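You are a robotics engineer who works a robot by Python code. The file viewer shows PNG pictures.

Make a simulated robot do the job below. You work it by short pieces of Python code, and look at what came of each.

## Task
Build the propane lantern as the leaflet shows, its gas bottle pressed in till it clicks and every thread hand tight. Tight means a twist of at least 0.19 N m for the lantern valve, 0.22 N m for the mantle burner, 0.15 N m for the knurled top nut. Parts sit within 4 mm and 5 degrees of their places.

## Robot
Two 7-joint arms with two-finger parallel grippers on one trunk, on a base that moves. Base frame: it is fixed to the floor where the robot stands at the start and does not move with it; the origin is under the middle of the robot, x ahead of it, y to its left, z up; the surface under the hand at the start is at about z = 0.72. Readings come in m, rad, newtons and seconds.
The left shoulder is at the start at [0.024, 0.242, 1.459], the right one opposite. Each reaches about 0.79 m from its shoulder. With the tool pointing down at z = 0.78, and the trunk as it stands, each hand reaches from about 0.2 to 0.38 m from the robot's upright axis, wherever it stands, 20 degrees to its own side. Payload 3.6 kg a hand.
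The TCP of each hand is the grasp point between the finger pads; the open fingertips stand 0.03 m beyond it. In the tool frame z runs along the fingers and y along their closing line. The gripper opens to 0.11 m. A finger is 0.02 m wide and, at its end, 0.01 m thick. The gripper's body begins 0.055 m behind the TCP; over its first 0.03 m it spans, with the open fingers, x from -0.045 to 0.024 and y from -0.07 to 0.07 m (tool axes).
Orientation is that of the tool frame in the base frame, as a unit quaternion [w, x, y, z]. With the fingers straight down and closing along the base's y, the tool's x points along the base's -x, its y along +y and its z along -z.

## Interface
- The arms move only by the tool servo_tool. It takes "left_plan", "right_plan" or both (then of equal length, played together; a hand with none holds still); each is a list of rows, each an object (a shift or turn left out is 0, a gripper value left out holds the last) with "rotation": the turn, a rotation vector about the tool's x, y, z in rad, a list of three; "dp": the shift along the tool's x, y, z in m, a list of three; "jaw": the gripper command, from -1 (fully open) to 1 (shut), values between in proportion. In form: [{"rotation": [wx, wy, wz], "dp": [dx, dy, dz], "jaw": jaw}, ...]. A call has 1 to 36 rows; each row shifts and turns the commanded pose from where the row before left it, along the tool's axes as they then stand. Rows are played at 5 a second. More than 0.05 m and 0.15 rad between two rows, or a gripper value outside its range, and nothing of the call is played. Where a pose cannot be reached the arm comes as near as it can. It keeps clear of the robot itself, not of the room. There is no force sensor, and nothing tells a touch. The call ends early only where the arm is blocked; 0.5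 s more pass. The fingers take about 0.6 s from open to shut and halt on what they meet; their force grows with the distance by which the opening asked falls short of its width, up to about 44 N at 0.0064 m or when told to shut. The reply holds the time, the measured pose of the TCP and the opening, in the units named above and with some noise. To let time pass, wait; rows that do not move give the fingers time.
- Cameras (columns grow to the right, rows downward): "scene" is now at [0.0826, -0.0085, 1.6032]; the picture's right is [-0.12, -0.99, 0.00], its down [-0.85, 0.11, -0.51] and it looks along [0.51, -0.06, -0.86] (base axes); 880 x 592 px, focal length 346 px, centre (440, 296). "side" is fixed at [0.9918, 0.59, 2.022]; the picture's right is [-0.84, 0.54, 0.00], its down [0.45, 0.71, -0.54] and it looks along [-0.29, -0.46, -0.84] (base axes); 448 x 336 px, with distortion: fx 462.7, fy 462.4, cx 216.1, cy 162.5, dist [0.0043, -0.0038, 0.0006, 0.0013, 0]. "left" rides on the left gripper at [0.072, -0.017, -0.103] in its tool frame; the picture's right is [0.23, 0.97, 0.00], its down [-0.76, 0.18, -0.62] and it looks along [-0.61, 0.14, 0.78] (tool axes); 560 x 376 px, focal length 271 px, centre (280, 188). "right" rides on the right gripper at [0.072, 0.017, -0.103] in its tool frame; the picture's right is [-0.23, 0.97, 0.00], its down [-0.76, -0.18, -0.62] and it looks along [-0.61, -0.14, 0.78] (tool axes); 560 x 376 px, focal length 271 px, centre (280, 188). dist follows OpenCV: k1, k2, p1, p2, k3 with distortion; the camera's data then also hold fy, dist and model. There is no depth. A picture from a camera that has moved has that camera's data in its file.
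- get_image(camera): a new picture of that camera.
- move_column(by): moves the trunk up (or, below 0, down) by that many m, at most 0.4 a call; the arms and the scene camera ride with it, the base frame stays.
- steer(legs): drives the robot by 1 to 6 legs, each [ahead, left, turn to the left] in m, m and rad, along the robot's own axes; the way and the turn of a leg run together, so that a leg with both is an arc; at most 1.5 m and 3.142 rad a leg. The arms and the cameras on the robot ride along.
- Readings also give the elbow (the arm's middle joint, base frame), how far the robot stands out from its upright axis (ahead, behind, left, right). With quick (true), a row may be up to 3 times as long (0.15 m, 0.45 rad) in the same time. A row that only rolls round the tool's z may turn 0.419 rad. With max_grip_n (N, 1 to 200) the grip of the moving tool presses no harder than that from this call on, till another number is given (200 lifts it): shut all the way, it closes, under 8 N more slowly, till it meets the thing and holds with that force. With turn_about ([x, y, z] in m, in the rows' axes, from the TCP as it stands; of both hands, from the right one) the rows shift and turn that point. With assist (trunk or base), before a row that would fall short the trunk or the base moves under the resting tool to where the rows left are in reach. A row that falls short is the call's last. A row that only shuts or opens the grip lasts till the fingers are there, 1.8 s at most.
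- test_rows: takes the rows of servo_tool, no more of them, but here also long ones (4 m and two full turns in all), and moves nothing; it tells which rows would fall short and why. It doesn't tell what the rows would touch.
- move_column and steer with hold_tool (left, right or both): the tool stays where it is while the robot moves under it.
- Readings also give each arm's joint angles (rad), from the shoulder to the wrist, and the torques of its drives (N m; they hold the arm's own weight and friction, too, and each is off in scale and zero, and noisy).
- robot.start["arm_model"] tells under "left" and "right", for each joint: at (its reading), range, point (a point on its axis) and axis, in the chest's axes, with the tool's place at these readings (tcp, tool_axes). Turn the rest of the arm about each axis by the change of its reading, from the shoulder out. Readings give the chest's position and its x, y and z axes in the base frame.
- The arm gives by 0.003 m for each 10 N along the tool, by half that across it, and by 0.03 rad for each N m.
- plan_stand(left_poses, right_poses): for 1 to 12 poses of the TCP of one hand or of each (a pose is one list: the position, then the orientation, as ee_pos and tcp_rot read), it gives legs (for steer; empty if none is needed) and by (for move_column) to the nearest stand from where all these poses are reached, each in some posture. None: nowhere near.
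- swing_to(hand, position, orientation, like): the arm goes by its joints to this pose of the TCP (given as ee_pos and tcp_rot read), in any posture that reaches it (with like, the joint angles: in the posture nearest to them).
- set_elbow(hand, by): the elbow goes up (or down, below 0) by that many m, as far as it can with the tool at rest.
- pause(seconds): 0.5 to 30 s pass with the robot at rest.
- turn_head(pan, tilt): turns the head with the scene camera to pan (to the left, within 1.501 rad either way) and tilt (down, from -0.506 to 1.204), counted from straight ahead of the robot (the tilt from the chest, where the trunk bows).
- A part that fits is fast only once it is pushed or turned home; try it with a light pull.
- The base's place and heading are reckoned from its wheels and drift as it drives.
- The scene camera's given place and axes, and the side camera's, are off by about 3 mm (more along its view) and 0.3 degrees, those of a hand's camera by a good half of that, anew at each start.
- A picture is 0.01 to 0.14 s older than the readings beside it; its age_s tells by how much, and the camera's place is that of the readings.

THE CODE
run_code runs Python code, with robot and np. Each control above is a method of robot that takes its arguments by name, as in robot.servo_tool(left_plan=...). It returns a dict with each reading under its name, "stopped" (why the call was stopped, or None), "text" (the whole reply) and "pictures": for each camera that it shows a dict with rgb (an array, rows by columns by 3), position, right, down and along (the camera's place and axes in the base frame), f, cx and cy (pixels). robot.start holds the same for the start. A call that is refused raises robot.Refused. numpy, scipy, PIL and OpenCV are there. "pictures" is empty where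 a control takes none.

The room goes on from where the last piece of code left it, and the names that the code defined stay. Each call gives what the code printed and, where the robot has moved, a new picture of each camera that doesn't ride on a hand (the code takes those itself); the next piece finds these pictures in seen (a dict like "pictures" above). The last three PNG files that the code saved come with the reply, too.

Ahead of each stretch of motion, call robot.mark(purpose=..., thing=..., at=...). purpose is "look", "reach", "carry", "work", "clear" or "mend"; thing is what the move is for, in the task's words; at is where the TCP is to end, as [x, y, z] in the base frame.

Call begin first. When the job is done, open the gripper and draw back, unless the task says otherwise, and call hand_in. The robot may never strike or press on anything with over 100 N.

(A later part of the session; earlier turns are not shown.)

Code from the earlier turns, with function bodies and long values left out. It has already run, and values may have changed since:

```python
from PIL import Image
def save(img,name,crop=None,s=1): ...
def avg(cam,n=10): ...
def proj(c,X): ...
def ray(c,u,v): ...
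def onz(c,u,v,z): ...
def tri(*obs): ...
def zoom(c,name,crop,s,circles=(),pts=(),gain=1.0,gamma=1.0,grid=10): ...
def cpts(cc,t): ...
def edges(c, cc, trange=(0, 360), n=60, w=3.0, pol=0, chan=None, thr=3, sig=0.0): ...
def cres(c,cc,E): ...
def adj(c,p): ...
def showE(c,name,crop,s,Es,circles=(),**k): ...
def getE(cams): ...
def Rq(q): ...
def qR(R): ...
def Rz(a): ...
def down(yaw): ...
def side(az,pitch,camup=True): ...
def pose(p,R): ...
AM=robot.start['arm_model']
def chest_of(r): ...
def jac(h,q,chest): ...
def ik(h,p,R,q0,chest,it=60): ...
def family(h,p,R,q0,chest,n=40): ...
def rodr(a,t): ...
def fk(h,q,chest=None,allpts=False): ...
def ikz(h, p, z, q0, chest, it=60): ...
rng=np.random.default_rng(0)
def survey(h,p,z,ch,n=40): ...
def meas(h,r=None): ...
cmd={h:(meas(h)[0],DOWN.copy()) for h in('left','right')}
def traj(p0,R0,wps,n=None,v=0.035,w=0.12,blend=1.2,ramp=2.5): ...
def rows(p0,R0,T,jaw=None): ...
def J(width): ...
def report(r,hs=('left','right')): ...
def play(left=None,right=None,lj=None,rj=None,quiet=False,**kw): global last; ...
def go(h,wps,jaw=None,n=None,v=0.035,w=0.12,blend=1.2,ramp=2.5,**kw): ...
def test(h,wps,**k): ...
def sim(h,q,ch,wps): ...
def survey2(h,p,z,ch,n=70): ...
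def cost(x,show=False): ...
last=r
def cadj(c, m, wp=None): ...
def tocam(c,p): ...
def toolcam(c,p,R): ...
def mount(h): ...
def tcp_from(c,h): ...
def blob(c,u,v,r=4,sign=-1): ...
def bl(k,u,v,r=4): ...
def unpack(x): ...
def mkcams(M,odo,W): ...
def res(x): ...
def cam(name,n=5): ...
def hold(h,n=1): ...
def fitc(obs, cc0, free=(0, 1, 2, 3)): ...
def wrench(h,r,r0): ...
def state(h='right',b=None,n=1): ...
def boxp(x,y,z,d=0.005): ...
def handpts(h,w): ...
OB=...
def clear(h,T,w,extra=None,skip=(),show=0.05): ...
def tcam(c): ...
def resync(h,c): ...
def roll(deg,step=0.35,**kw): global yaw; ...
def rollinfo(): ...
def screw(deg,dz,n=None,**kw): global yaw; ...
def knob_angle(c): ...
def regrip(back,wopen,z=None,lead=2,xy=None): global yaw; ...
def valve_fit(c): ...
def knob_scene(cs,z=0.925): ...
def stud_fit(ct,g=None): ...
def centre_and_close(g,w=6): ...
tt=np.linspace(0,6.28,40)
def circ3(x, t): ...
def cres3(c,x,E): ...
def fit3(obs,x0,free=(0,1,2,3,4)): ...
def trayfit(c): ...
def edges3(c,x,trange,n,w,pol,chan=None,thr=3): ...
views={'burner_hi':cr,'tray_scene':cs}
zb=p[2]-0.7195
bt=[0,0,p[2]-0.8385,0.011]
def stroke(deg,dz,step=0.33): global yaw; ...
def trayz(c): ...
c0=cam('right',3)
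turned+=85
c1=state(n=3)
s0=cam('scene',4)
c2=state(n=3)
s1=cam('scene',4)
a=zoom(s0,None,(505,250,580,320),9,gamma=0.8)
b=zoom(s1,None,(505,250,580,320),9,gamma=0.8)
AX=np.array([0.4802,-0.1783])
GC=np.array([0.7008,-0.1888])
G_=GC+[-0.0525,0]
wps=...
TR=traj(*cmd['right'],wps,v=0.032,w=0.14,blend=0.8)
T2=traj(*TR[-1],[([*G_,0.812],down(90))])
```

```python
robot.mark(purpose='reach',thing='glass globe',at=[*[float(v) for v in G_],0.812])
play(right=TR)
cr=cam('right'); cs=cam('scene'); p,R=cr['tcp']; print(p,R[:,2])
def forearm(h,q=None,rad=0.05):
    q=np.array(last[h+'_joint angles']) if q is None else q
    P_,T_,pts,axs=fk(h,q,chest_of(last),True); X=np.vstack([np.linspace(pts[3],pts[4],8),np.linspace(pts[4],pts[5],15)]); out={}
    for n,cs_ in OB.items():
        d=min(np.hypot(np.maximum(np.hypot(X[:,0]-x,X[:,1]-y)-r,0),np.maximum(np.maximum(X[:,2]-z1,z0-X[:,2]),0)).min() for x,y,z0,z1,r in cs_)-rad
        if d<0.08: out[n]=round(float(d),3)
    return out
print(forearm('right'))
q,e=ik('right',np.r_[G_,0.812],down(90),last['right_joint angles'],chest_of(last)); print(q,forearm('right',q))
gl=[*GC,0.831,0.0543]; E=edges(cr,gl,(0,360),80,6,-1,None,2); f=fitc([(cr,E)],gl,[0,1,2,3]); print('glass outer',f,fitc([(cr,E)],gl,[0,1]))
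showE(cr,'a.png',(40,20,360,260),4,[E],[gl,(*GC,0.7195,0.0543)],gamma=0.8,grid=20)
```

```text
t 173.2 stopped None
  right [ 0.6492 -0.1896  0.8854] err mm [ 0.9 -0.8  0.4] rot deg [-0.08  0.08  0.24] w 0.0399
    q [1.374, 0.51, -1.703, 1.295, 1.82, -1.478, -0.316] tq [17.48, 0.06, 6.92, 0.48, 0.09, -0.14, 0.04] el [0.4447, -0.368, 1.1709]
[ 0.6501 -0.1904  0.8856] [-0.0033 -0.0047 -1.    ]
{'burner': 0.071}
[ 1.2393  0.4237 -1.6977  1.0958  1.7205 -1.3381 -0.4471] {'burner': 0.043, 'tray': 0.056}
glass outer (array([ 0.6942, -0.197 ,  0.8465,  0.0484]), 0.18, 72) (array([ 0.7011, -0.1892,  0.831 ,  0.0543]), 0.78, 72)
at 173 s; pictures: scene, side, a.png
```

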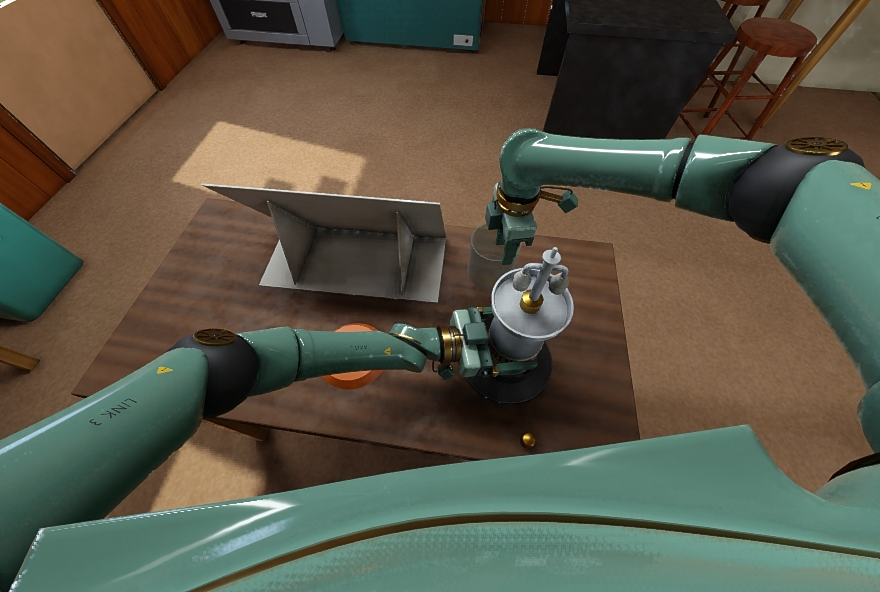

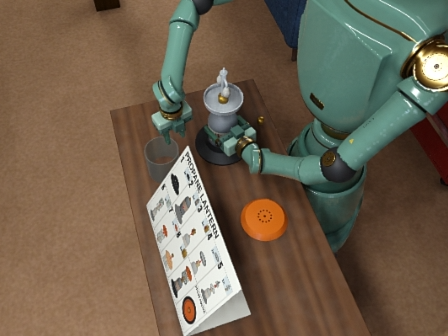

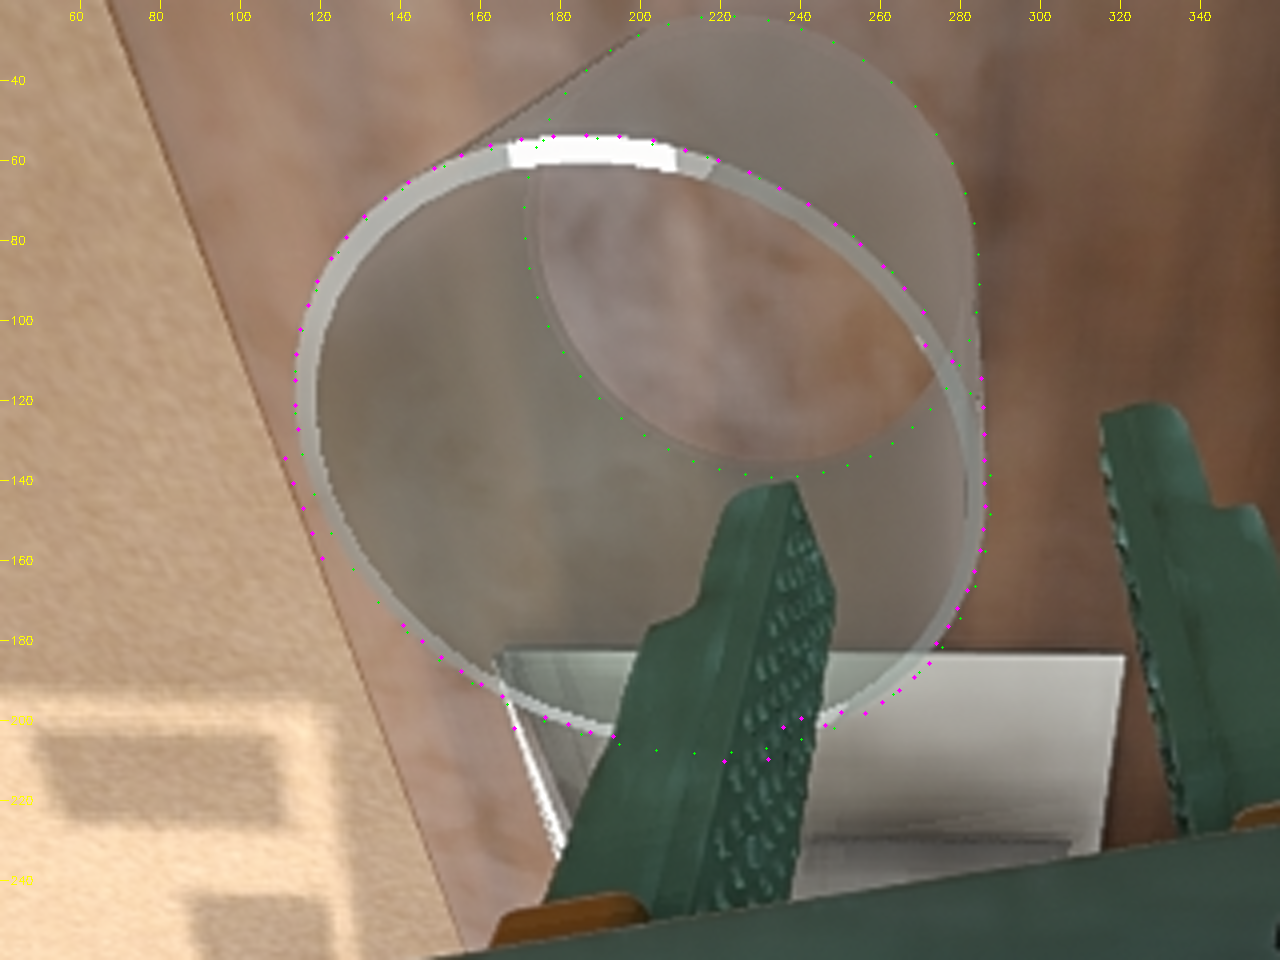

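```python
G_=np.array([0.6478,-0.1885])
T2=traj(*cmd['right'],[([*G_,0.812],down(90),0.02)])
play(right=T2,rj={0:J(0.024),len(T2)-1:J(0.008)},max_grip_n=22)
play(right=hold('right'),rj=1)
cr=cam('right'); p,R=cr['tcp']; print(p,R[:,2]); ct=tcam(cr); crg=cr
gt=[0,-0.0523,p[2]-0.831,0.054]; gb=[0,-0.0523,p[2]-0.7195,0.054]; print(gt,gb)
zoom(ct,'a.png',(0,20,340,300),3.5,[gt,gb],gamma=0.8,grid=20)
```

```text
t 175.2 stopped None
  right [ 0.6476 -0.1903  0.8127] err mm [-0.2 -1.8  0.7] rot deg [-0.24  0.24  0.  ] w 0.0086
    q [1.237, 0.414, -1.719, 1.077, 1.726, -1.323, -0.456] tq [17.52, 0.03, 5.79, 0.63, -0.07, 0.04, 0.07] el [0.4403, -0.3404, 1.131]
t 176.2 stopped None
  right [ 0.6485 -0.1888  0.8114] err mm [ 0.7 -0.3 -0.6] rot deg [-0.16  0.32  0.  ] w 0.0035
    q [1.237, 0.414, -1.717, 1.077, 1.73, -1.325, -0.459] tq [18.59, 0.0, 6.16, 0.46, 0.0, -0.08, 0.05] el [0.4417, -0.3425, 1.1315]
[ 0.6488 -0.1906  0.8113] [-0.0071 -0.0027 -1.    ]
[0, -0.0523, np.float64(-0.01970177129017403), 0.054] [0, -0.0523, np.float64(0.0917982287098259), 0.054]
at 176 s; pictures: scene, side, a.png
```

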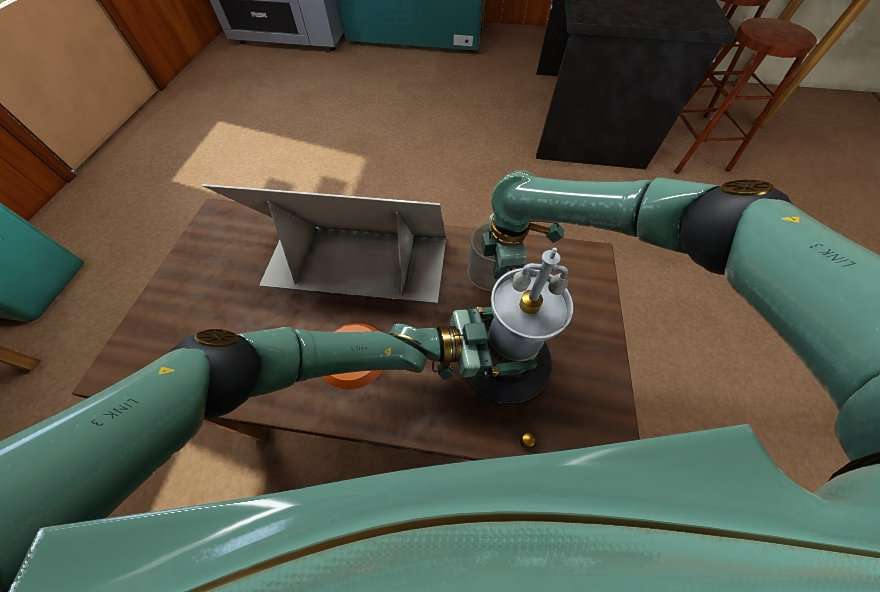

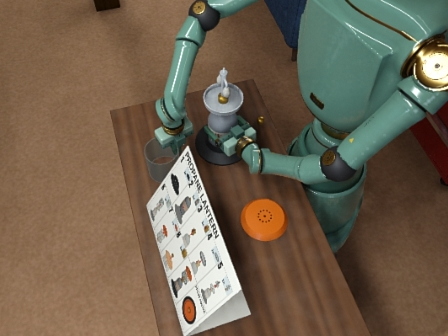

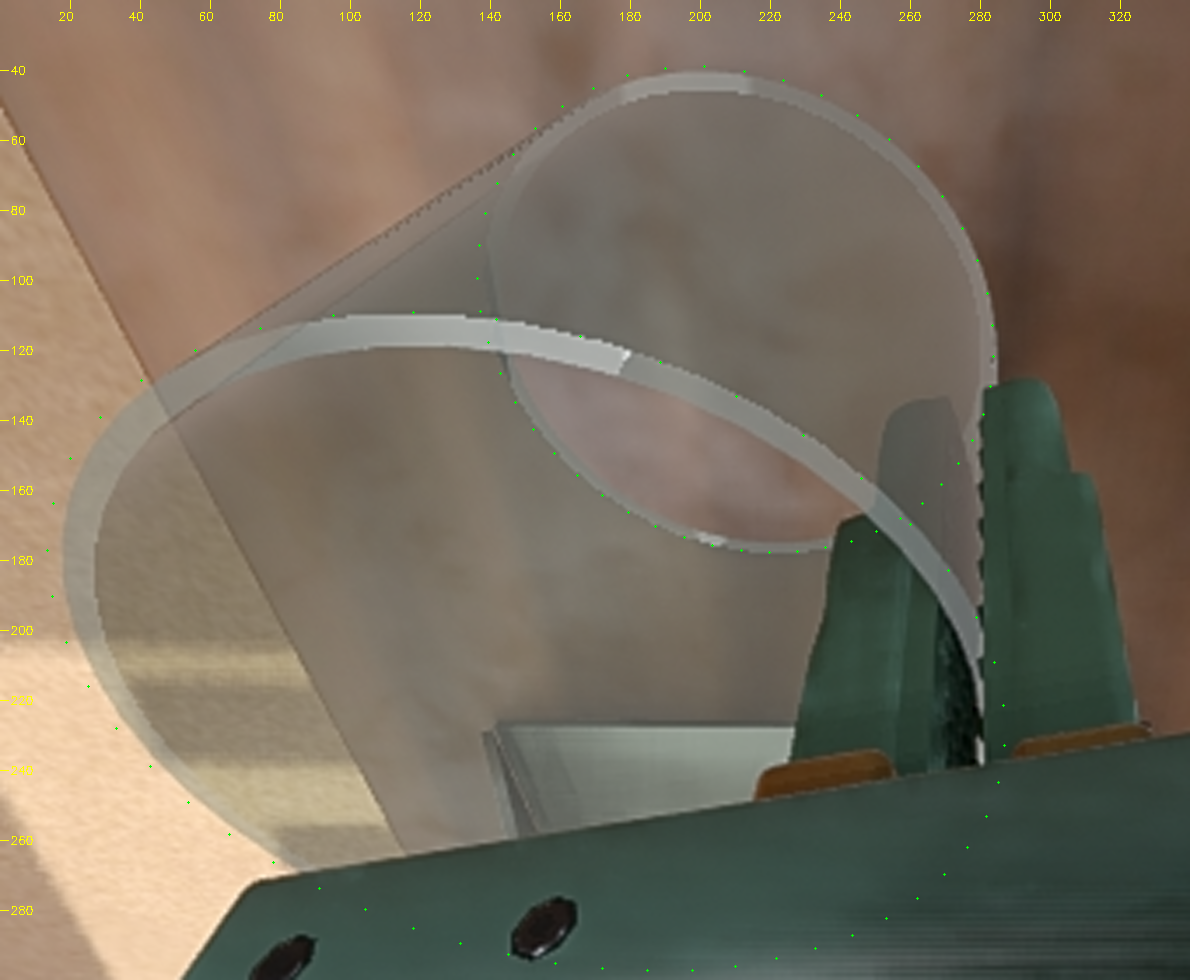

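```python
robot.mark(purpose='carry',thing='glass globe',at=[0.529,-0.196,1.034])
def gw(xy,z,yw,v=None):
    R_=down(yw); p_=np.r_[xy,z]-R_@[0,-0.0518,0]-[0.0008,-0.0005,0]; return (p_,R_) if v is None else (p_,R_,v)
wps=[(np.r_[cmd['right'][0][:2],0.90],down(90)),gw([0.69,-0.20],1.05,135),gw([0.64,-0.20],1.19,185),gw([0.55,-0.185],1.205,228),gw(AX,1.20,250),gw(AX,1.135,250,0.018)]
TR=traj(*cmd['right'],wps,v=0.03,w=0.135,blend=0.8,ramp=3)
gp=np.vstack([cpts([0,-0.0518,z,r],tt) for z in(0.092,0.06,0.03,0,-0.02) for r in(0.054,0.051)])
clear('right',TR,0.0035,gp,skip=('glass',))
print(robot.test_rows(right_plan=rows(*cmd['right'],TR))['text'])
```

```text
right 31 rows; clearance {'table': (0.0029, 0), 'tray': (0.0367, 4), 'lefthand': (0.0373, 0), 'burner': (0.0125, 29)}
every row is in reach
at 176 s; pictures: scene, side
```

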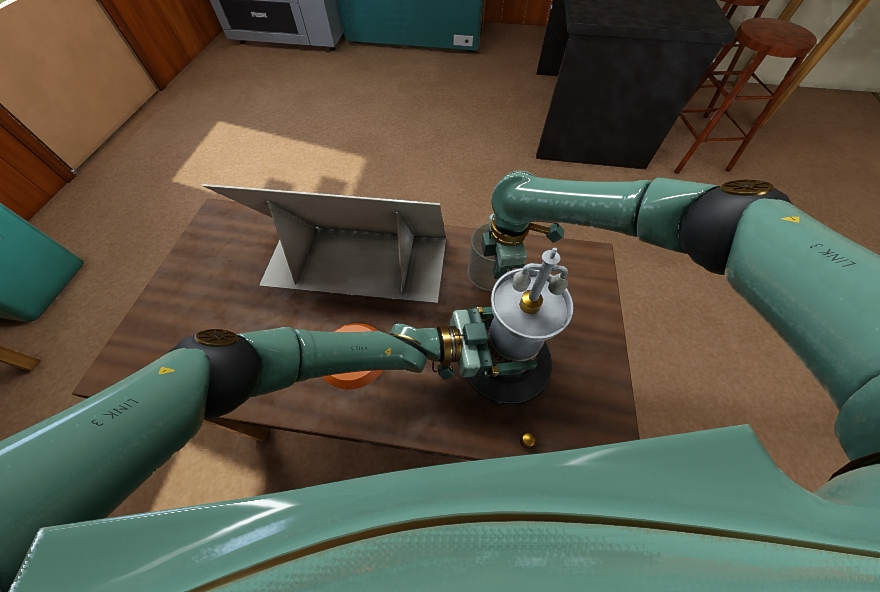

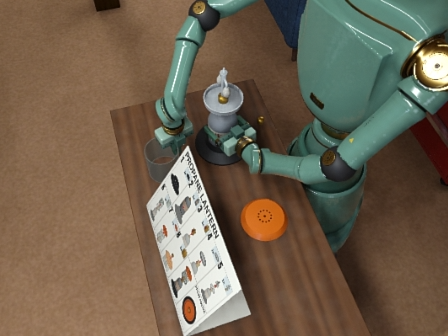

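```python
wps[-1]=gw(AX,1.15,250,0.018)
TR=traj(*cmd['right'],wps,v=0.03,w=0.135,blend=0.8,ramp=3)
play(right=TR)
cr=cam('right'); cs=cam('scene'); p,R=cr['tcp']; print(p,R[:,2]); ct=tcam(cr); base=last
gb=np.array([-0.0005,-0.0515,0.092,0.0537]); 
E=edges(ct,gb,(0,360),80,4,0,None,2); f=fitc([(ct,E)],gb,[0,1]); print('glass bottom in tool',f,'world',p+R@f[0][:3])
tr=[*AX,0.954,0.0611]
showE(ct,'a.png',(100,0,320,220),5,[E],[gb,(*(R.T@(np.r_[AX,0.954]-p)),0.0611)],gamma=1.0,grid=20)
zoom(cs,'b.png',(470,130,660,350),4.5,[(*(p+R@gb[:3]),0.0537),tr],gamma=0.9,grid=20)
```

```text
t 182.6 stopped None
  right [ 0.5292 -0.1962  1.1499] err mm [ 1.1 -0.7 -0.1] rot deg [ 0.03  0.16 -0.04] w 0.0036
    q [1.616, 0.799, -1.258, 2.018, 2.531, -2.328, -2.276] tq [15.14, -0.41, 7.36, -0.72, 0.1, 0.03, 0.08] el [0.4084, -0.4493, 1.2546]
[ 0.5295 -0.1957  1.1517] [-0.0044 -0.0008 -1.    ]
glass bottom in tool (array([-0.0005, -0.0514,  0.092 ,  0.0537]), 1.43, 69) world [ 0.4806 -0.1787  1.0599]
at 183 s; pictures: scene, side, a.png, b.png
```

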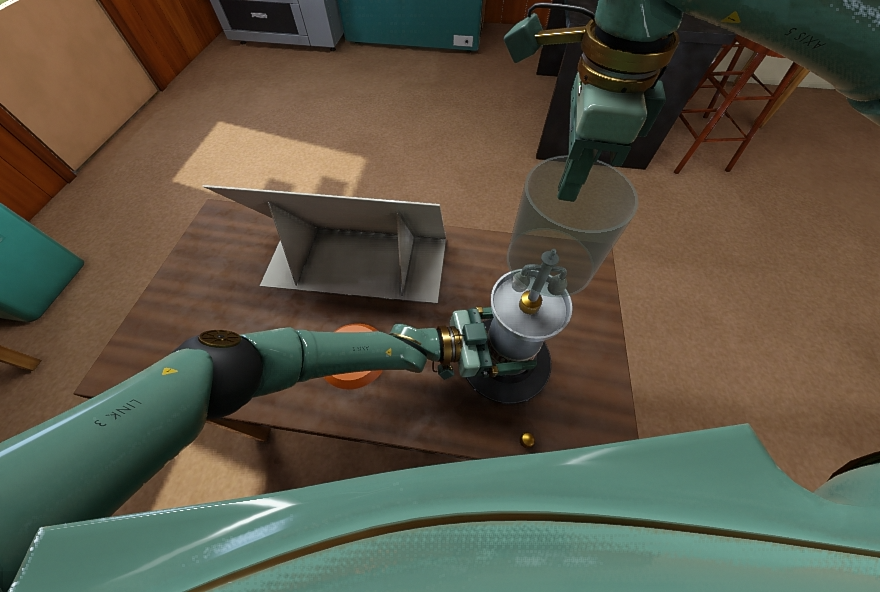

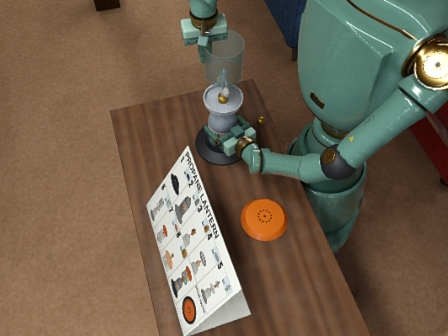

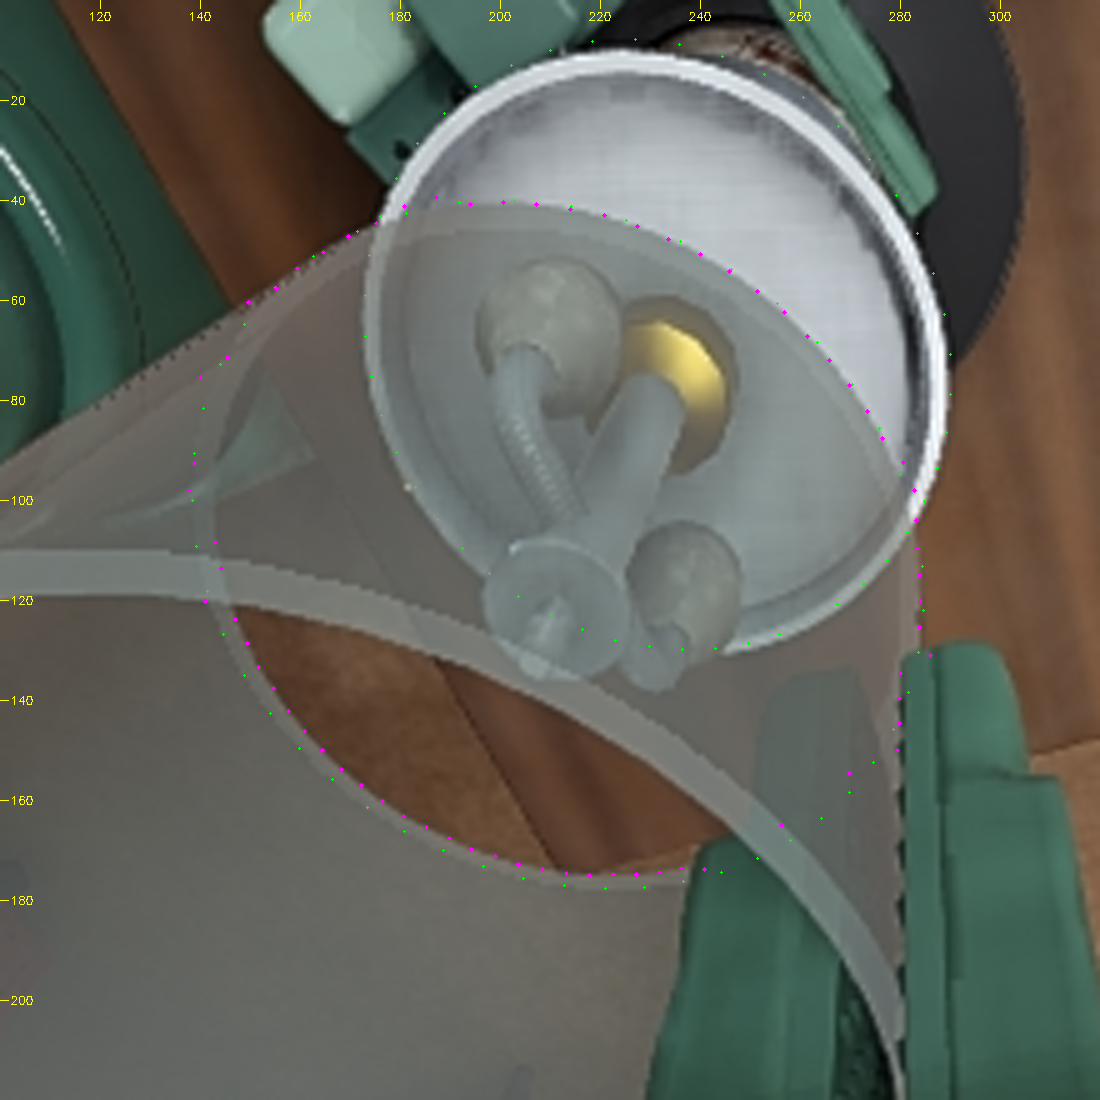

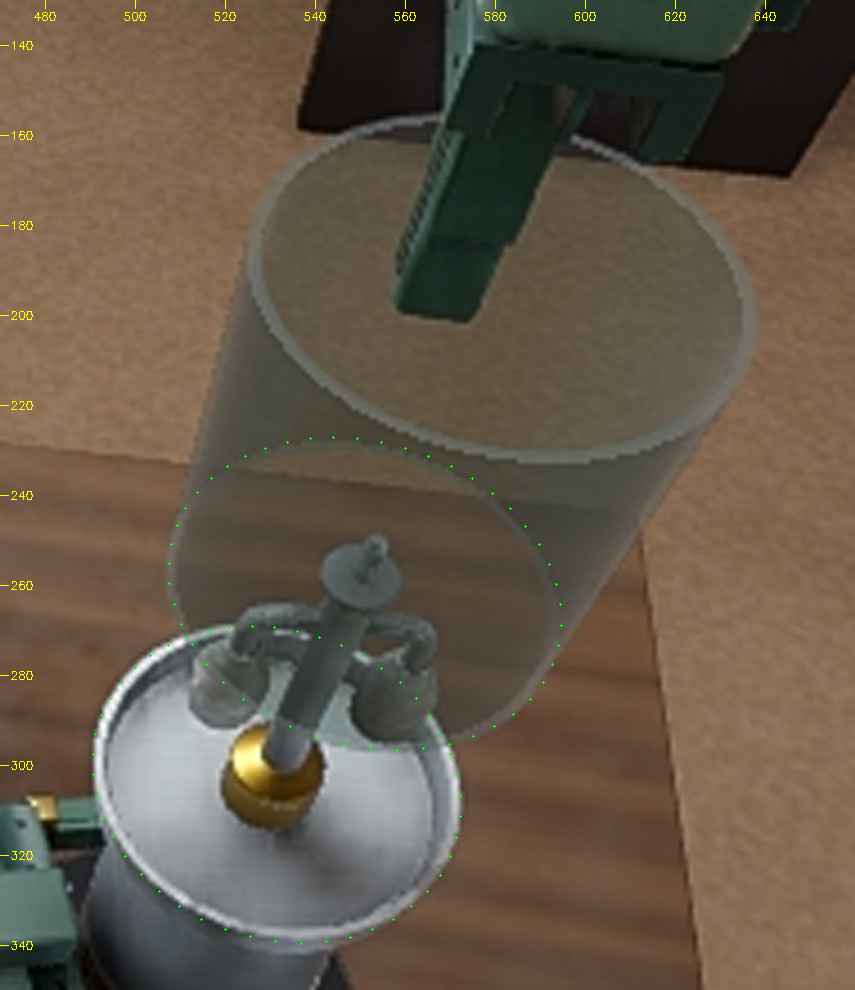

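```python
p1,R1_=cmd['right']; p1=np.r_[p1[:2]+[-0.0003,-0.0004],1.052]
go('right',[(p1,R1_,0.02)])
cr=cam('right'); cs=cam('scene'); p,R=cr['tcp']; print(p,R[:,2]); ct=tcam(cr); base=last
trt=[*(R.T@(np.r_[AX,0.954]-p)),0.0611]
E=edges(ct,trt,(-80,70),60,4,-1); print('tray in tool',trt,fitc([(ct,E)],trt,[0,1]))
zoom(ct,'a.png',(110,10,310,200),5,[gb],gamma=1.0,grid=20)
zoom(cs,'b.png',(480,200,610,350),6,[(*(p+R@gb[:3]),0.0537)],gamma=0.9,grid=20)
```

```text
t 184.6 stopped None
  right [ 0.5292 -0.1962  1.051 ] err mm [ 1.4 -0.3 -1. ] rot deg [ 0.03  0.16 -0.04] w 0.0036
    q [1.302, 0.801, -1.208, 2.051, 2.185, -2.215, -2.391] tq [14.11, 1.34, 7.61, 1.12, 0.01, 0.06, 0.01] el [0.3958, -0.4473, 1.1871]
[ 0.5292 -0.1951  1.0547] [-0.0031 -0.0012 -1.    ]
tray in tool [np.float64(-0.0007571939865635905), np.float64(-0.0515487187027694), np.float64(0.10087788356057148), 0.0611] (array([-0.0017, -0.0541,  0.1009,  0.0611]), 0.18, 59)
at 185 s; pictures: scene, side, a.png, b.png
```

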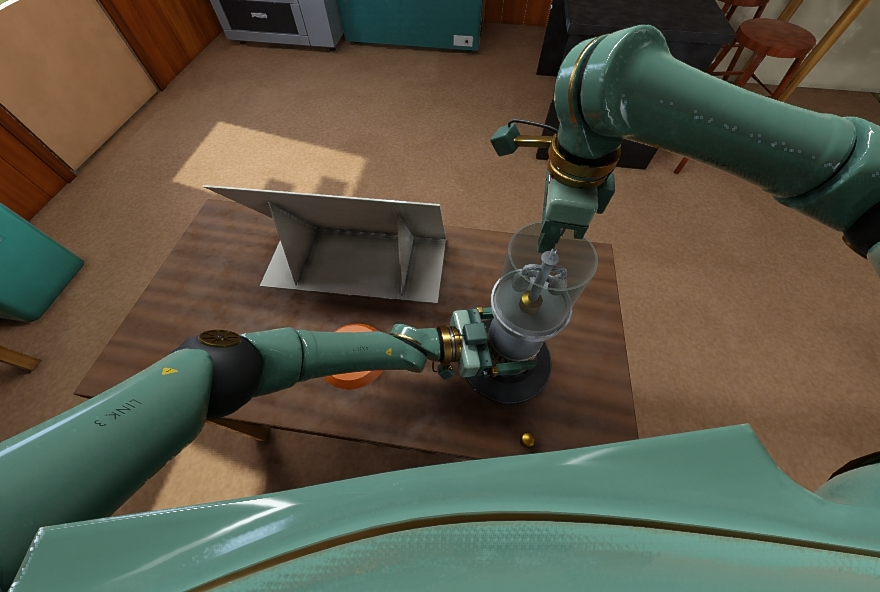

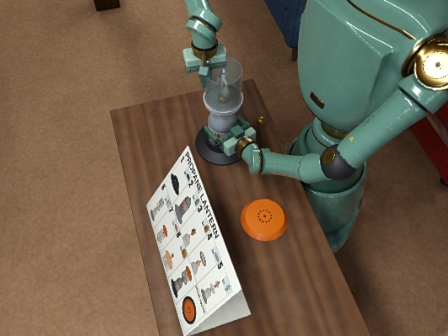

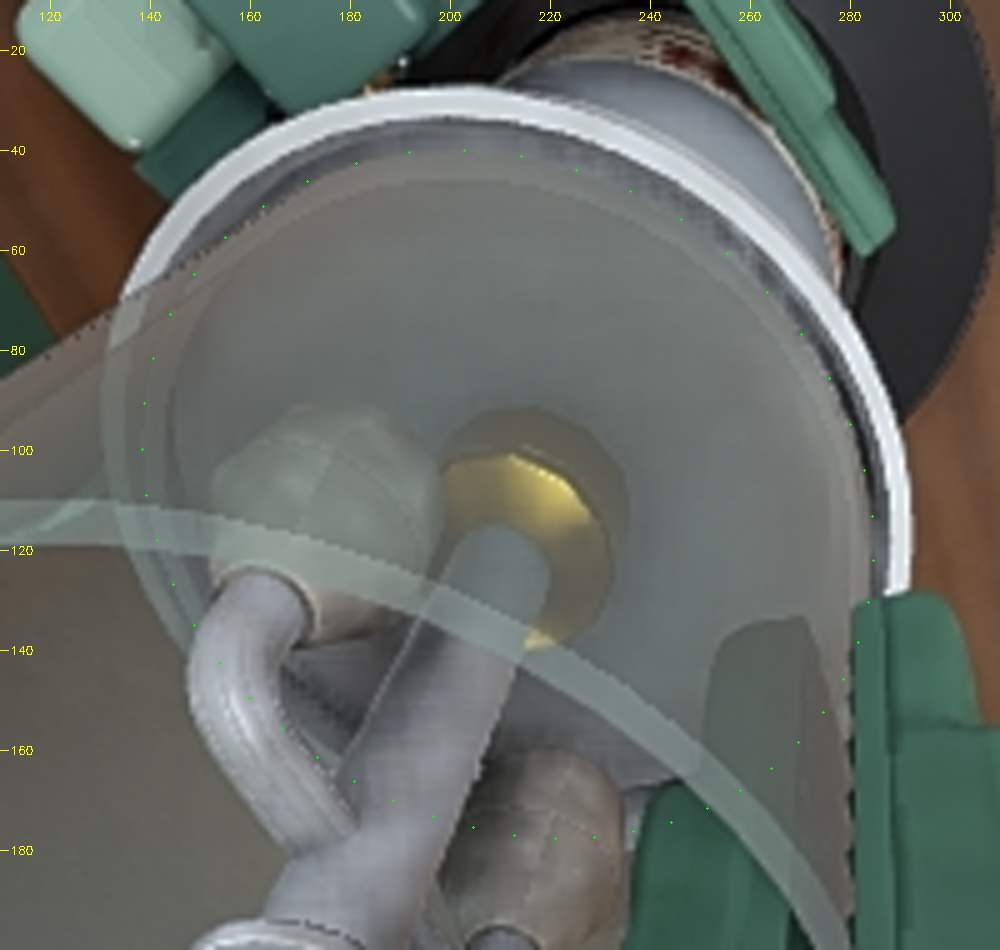

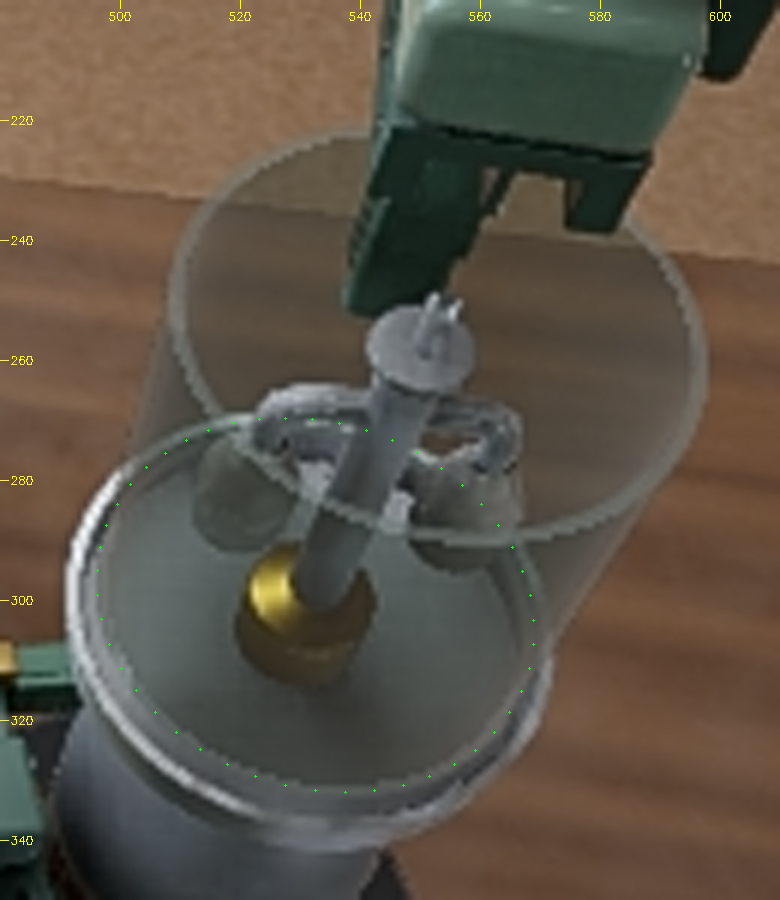

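```python
E=np.vstack([edges(ct,trt,(-60,75),60,4,-1),edges(ct,[trt[0]-.001,trt[1]-.002,*trt[2:]],(265,292),10,2,-1)]); f=fitc([(ct,E)],trt,[0,1,2]); print(f)
Eg=edges(ct,gb,(-30,70),40,2,0,None,2); fg=fitc([(ct,Eg)],gb,[0,1]); print(fg)
d=np.clip(R@np.r_[f[0][:2]-gb[:2],0],-0.002,0.002); print(d)
p1,R1_=cmd['right']; p1=p1+[d[0],d[1],0]
go('right',[(np.r_[p1[:2],1.048],R1_,0.004),(np.r_[p1[:2],1.0325],R1_,0.005)],blend=0.5)
cr=state(n=3); ct=tcam(cr); p,R=cr['tcp']; trt=[*(R.T@(np.r_[AX,0.954]-p)),0.0611]
E=edges(ct,trt,(-60,75),60,4,-1); print('tray in tool',fitc([(ct,E)],trt,[0,1,2]))
zoom(ct,'a.png',(100,10,310,200),5,[gb],gamma=1.0,grid=20)
```

```text
(array([-0.0016, -0.0533,  0.0987,  0.0611]), 0.13, 67)
(array([-0.0006, -0.0508,  0.092 ,  0.0537]), 0.26, 30)
[-0.002  -0.0004  0.    ]
t 186.2 stopped None
  right [ 0.5258 -0.1962  1.0345] err mm [0.  0.1 2. ] rot deg [ 0.32 -0.06 -0.11] w 0.0036
    q [1.244, 0.81, -1.196, 2.059, 2.117, -2.183, -2.421] tq [10.78, 1.95, 5.07, 1.16, 0.35, -0.06, -0.01] el [0.3904, -0.4495, 1.1775]
  tcp(cam) [ 0.5271 -0.1969  1.0358] cmd [ 0.5258 -0.1963  1.0325] d mm [ 1.3 -0.5  3.3] F [ 3.23  1.53  7.19  0.02  0.1  -0.02]
tray in tool (array([-0.0004, -0.0516,  0.0822,  0.0611]), 0.14, 60)
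at 186 s; pictures: scene, side, a.png
```

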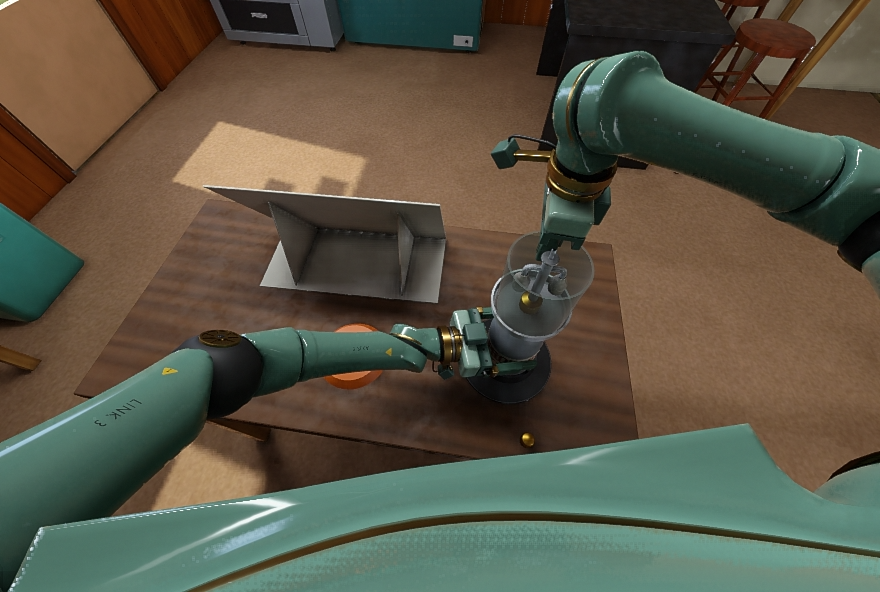

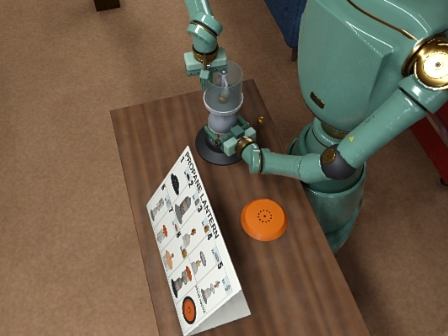

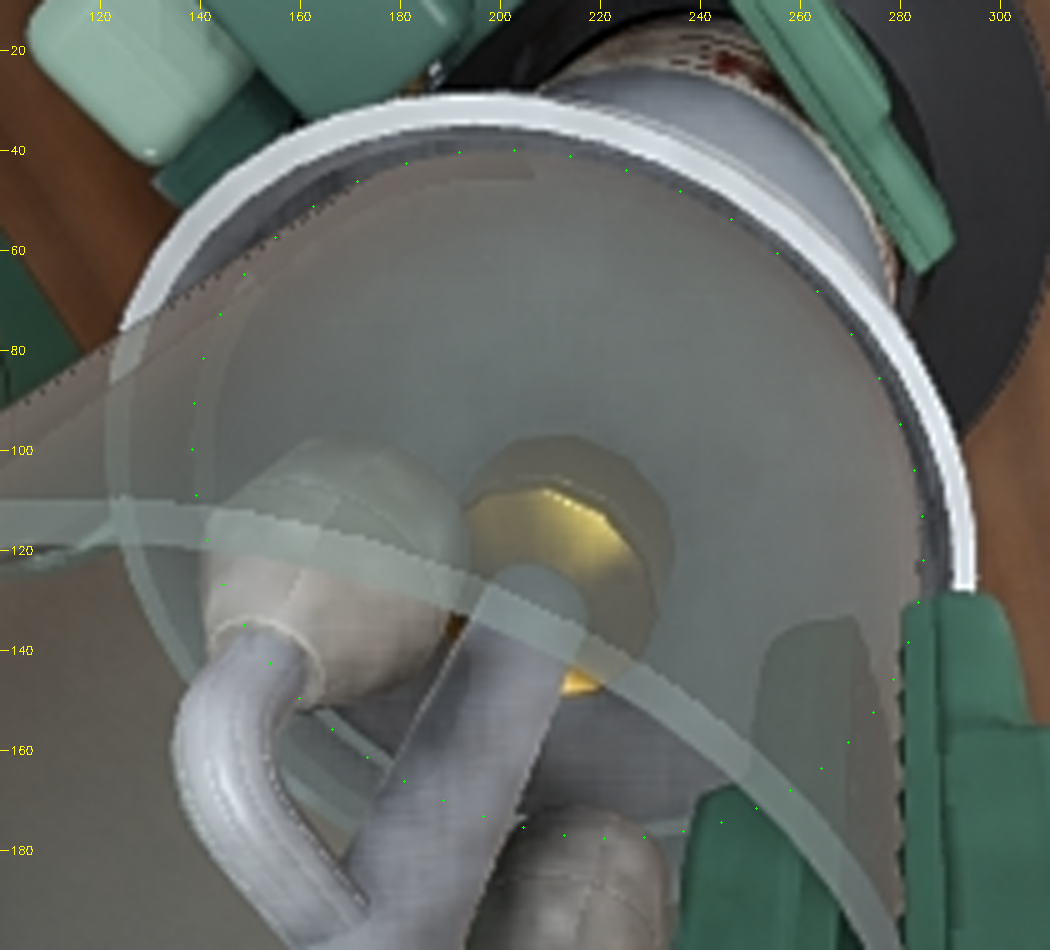

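```python
robot.mark(purpose='clear',thing='glass globe',at=[0.555,-0.205,1.17])
p1,R1_=cmd['right']
play(right=[(p1+[0,0,0.0015],R1_)]*2,rj={1:J(0.014)},quiet=True); print(last['right_gripper_width'])
p1=cmd['right'][0]
go('right',[(np.r_[p1[:2],1.125],R1_,0.022),([0.555,-0.205,1.17],R1_)],blend=0.6)
cr=cam('right'); cs=cam('scene'); views['top_r']=cr; views['top_s']=cs
gl=[*AX,1.054,0.0538]; bd=[*AX,1.0605,0.011]
E=edges(cr,gl,(0,360),80,4,-1,None,2); Es=edges(cs,gl,(0,360),80,3,-1,None,2); print('glass top',fitc([(cr,E),(cs,Es)],gl))
Ed=edges(cr,bd,(0,360),40,4,0); Eds=edges(cs,bd,(0,360),40,2.5,0); print('disc',fitc([(cr,Ed),(cs,Eds)],bd))
showE(cr,'a.png',(80,20,300,220),5,[E,Ed],[gl],gamma=1.0,grid=20)
showE(cs,'b.png',(480,210,610,350),6,[Es,Eds],[gl],gamma=0.9,grid=20)
```

```text
0.0136
t 189.0 stopped None
  right [ 0.5557 -0.205   1.1711] err mm [0.7 0.  1.1] rot deg [-0.23  0.12 -0.11] w 0.0136
    q [1.681, 0.778, -1.276, 1.89, 2.574, -2.37, -2.342] tq [15.25, -0.54, 7.15, -0.32, 0.0, -0.04, 0.09] el [0.4104, -0.4421, 1.2733]
glass top (array([ 0.4784, -0.1797,  1.0555,  0.0538]), 0.36, 140)
disc (array([ 0.4806, -0.1785,  1.0633,  0.011 ]), 0.44, 78)
at 189 s; pictures: scene, side, a.png, b.png
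```

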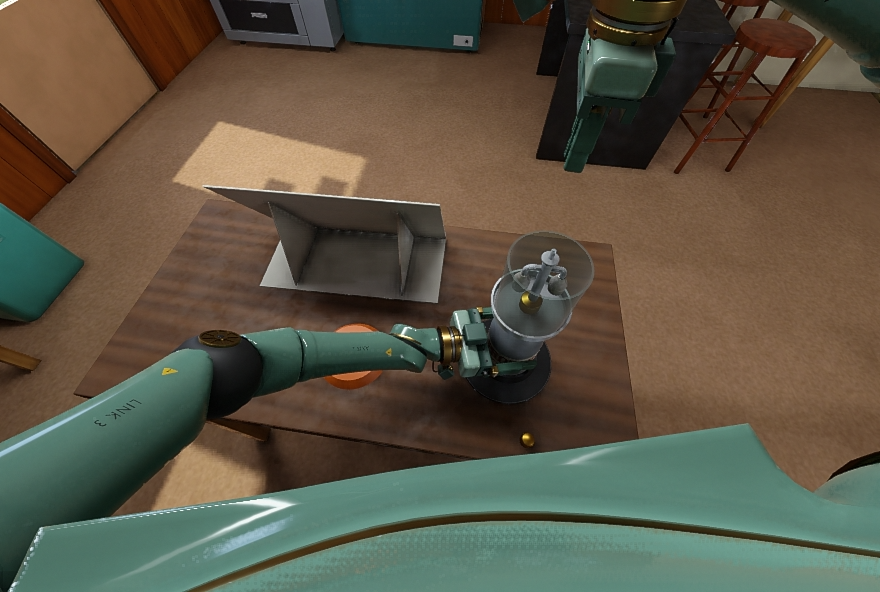

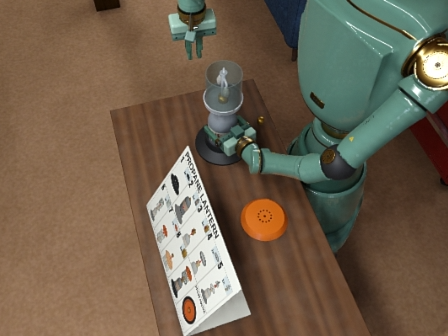

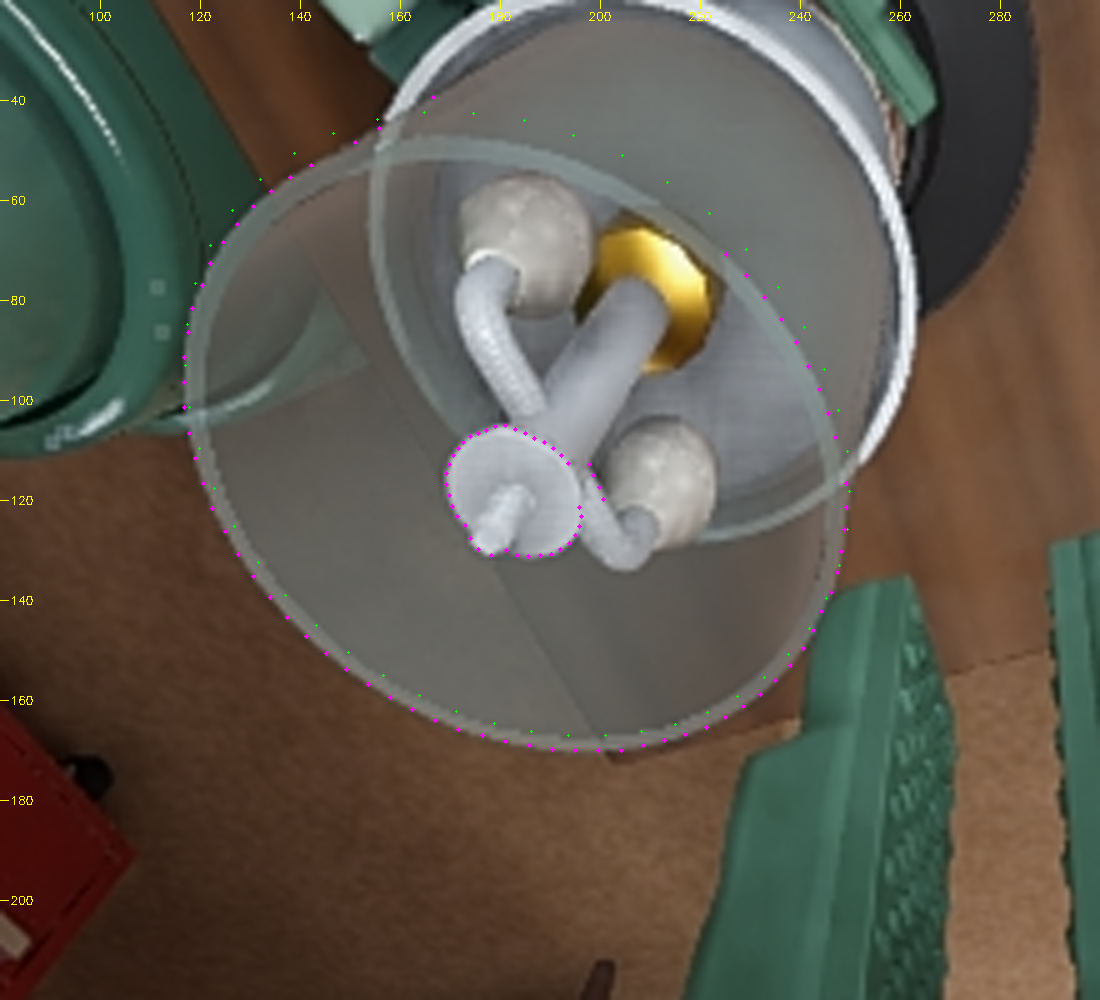

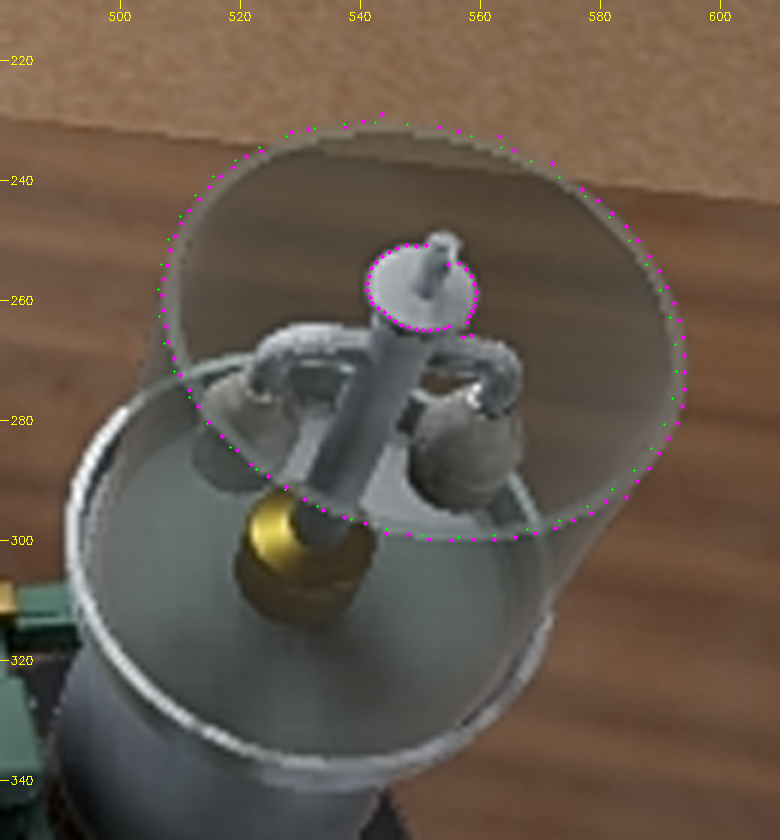

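```python
def vert(az,pitch,camleft=True):
    a,p=np.radians([az,pitch]); z=np.array([np.cos(a)*np.cos(p),np.sin(a)*np.cos(p),-np.sin(p)])
    x=np.array([-np.sin(a),np.cos(a),0])*(1 if camleft else -1); return np.stack([x,np.cross(z,x),z],1)
ch=chest_of(last); ql=np.array(last['left_joint angles']); print(ql,ch[0])
def allsol(h,p,R,ch,n=60):
    rg=np.array(AM[h]['range']); S=[]
    for i in range(n):
        q0=rng.uniform(rg[:,0],rg[:,1]); q0[0]=rng.uniform(-.5,1.5); q0[1]=rng.uniform(0,1.); q0[2]=rng.uniform(-2.2,.5); q0[3]=1.3
        q,e=ik(h,np.array(p),R,q0,ch,40)
        if e<3e-4 and q[1]<1.6 and q[2]<0.8: S.append(q)
    for sg in(1,-1):
        for s5 in(1,-1):
            B=sorted([q for q in S if q[5]*sg>0 and q[4]*s5>0],key=lambda q:q[2])
            for q in ([B[0],B[len(B)//2],B[-1]] if len(B)>2 else B): print('   ',np.round(q,2),np.round(fk(h,q,ch,True)[2][3],2))
for nm,p_,R_ in(('hook0',[0.59,0.12,0.753],down(-15.6)),('hook1',[0.458,0.156,0.753],down(-15.6)),('grasp',[0.335,0.19,0.725],vert(-20,0,True)),('deliver',[0.445,-0.118,1.05],vert(-60,-20,True))):
    print(nm); allsol('left',p_,R_,ch)
```

```text
[ 0.899  0.017 -1.946  0.969  0.401  0.663  0.182] [ 0.1517 -0.0003  1.264 ]
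hook0
    [ 0.47 -0.13 -0.23  1.13  2.52  1.86  2.54] [0.31 0.2  0.98]
    [ 0.46 -0.26 -0.    1.13  2.32  1.83  2.41] [0.31 0.16 0.99]
    [ 1.47  0.07 -2.55  1.13 -1.43  0.7  -2.6 ] [0.47 0.25 1.17]
    [ 1.13  0.3  -1.78  1.13 -2.26  1.22 -2.77] [0.43 0.31 1.1 ]
    [ 0.92  0.31 -1.39  1.13 -2.61  1.45 -2.96] [0.4  0.31 1.06]
    [ 1.3   0.23 -2.13  1.13  1.75 -0.99  1.02] [0.46 0.29 1.14]
    [ 0.62  0.15 -0.76  1.13  1.   -1.76  0.86] [0.35 0.27 1.  ]
    [ 0.46 -0.34  0.13  1.13  0.2  -1.8   0.32] [0.31 0.14 0.99]
hook1
    [ 0.2   0.34 -0.66  1.73  2.84  1.95  2.91] [0.23 0.33 0.96]
    [-0.   -0.15 -0.13  1.73  2.31  2.02  2.3 ] [0.17 0.19 0.95]
    [-0.01 -0.38  0.09  1.73  2.15  1.93  2.11] [0.17 0.13 0.97]
    [ 1.45  0.35 -2.46  1.73 -2.31  0.81 -1.91] [0.46 0.33 1.17]
    [ 1.04  0.6  -1.86  1.73 -2.61  1.28 -2.39] [0.39 0.39 1.09]
    [ 0.84  0.62 -1.59  1.73 -2.76  1.45 -2.58] [0.36 0.4  1.06]
    [ 1.12  0.57 -1.97  1.73  1.26 -1.21  1.49] [0.4  0.39 1.11]
    [ 0.14  0.26 -0.56  1.73  0.91 -1.99  0.96] [0.21 0.31 0.95]
    [-0.01 -0.38  0.09  1.73  0.26 -1.93  0.22] [0.17 0.13 0.97]
grasp
    [ 0.33  0.52 -2.11  1.16  0.96  2.04 -2.85] [0.23 0.37 0.98]
    [-0.21  0.52 -1.04  1.16  0.45  1.39 -2.39] [0.1  0.37 0.98]
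    [-0.4   0.35 -0.57  1.16  0.04  1.21 -2.1 ] [0.05 0.33 0.98]
    [-0.48  0.18 -0.24  1.16 -0.38  1.17 -1.84] [0.03 0.29 0.98]
    [-0.48 -0.1   0.21  1.16 -1.02  1.3  -1.57] [0.03 0.22 0.98]
    [-0.42 -0.26  0.49  1.16 -1.39  1.47 -1.49] [0.04 0.18 0.98]
    [-0.48 -0.1   0.22  1.16  2.84 -1.31  2.31] [0.03 0.22 0.98]
    [-0.48 -0.1   0.22  1.16  2.84 -1.31  2.31] [0.03 0.22 0.98]
    [-0.44 -0.22  0.42  1.16  2.65 -1.42  2.45] [0.04 0.19 0.98]
    [ 0.45  0.44 -2.36  1.16 -0.49 -2.25  1.82] [0.25 0.36 0.98]
    [-0.12  0.55 -1.22  1.16 -1.71 -1.49  1.52] [0.12 0.38 0.98]
    [-0.47  0.19 -0.27  1.16 -2.84 -1.17  1.92] [0.03 0.29 0.98]
deliver
    [ 0.22  0.25 -1.08  1.94  0.68  0.19 -2.13] [0.23 0.29 0.95]
    [ 0.22  0.25 -1.07  1.94  0.63  0.18 -2.08] [0.22 0.29 0.95]
    [ 0.13  0.19 -0.97  1.94 -0.18  0.15 -1.31] [0.2  0.28 0.95]
    [-0.04  0.05 -0.78  1.94 -1.28  0.34 -0.44] [0.15 0.24 0.95]
    [-0.3  -0.3  -0.48  1.94 -1.85  0.87 -0.43] [0.08 0.14 0.98]
    [ 0.11  0.18 -0.95  1.94  2.84 -0.15  2.09] [0.19 0.27 0.95]
    [ 0.1   0.17 -0.94  1.94  2.76 -0.16  2.17] [0.19 0.27 0.95]
    [-0.1  -0.01 -0.71  1.94  1.92 -0.44  2.98] [0.13 0.22 0.95]
    [ 1.45  0.01 -2.41  1.94 -0.55 -1.81  1.3 ] [0.47 0.22 1.17]
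    [ 0.34  0.3  -1.2   1.94 -1.9  -0.32  0.79] [0.26 0.31 0.96]
    [ 0.17  0.22 -1.01  1.94 -2.84 -0.15  1.53] [0.21 0.28 0.95]
at 189 s; pictures: none, as the robot has not moved
```

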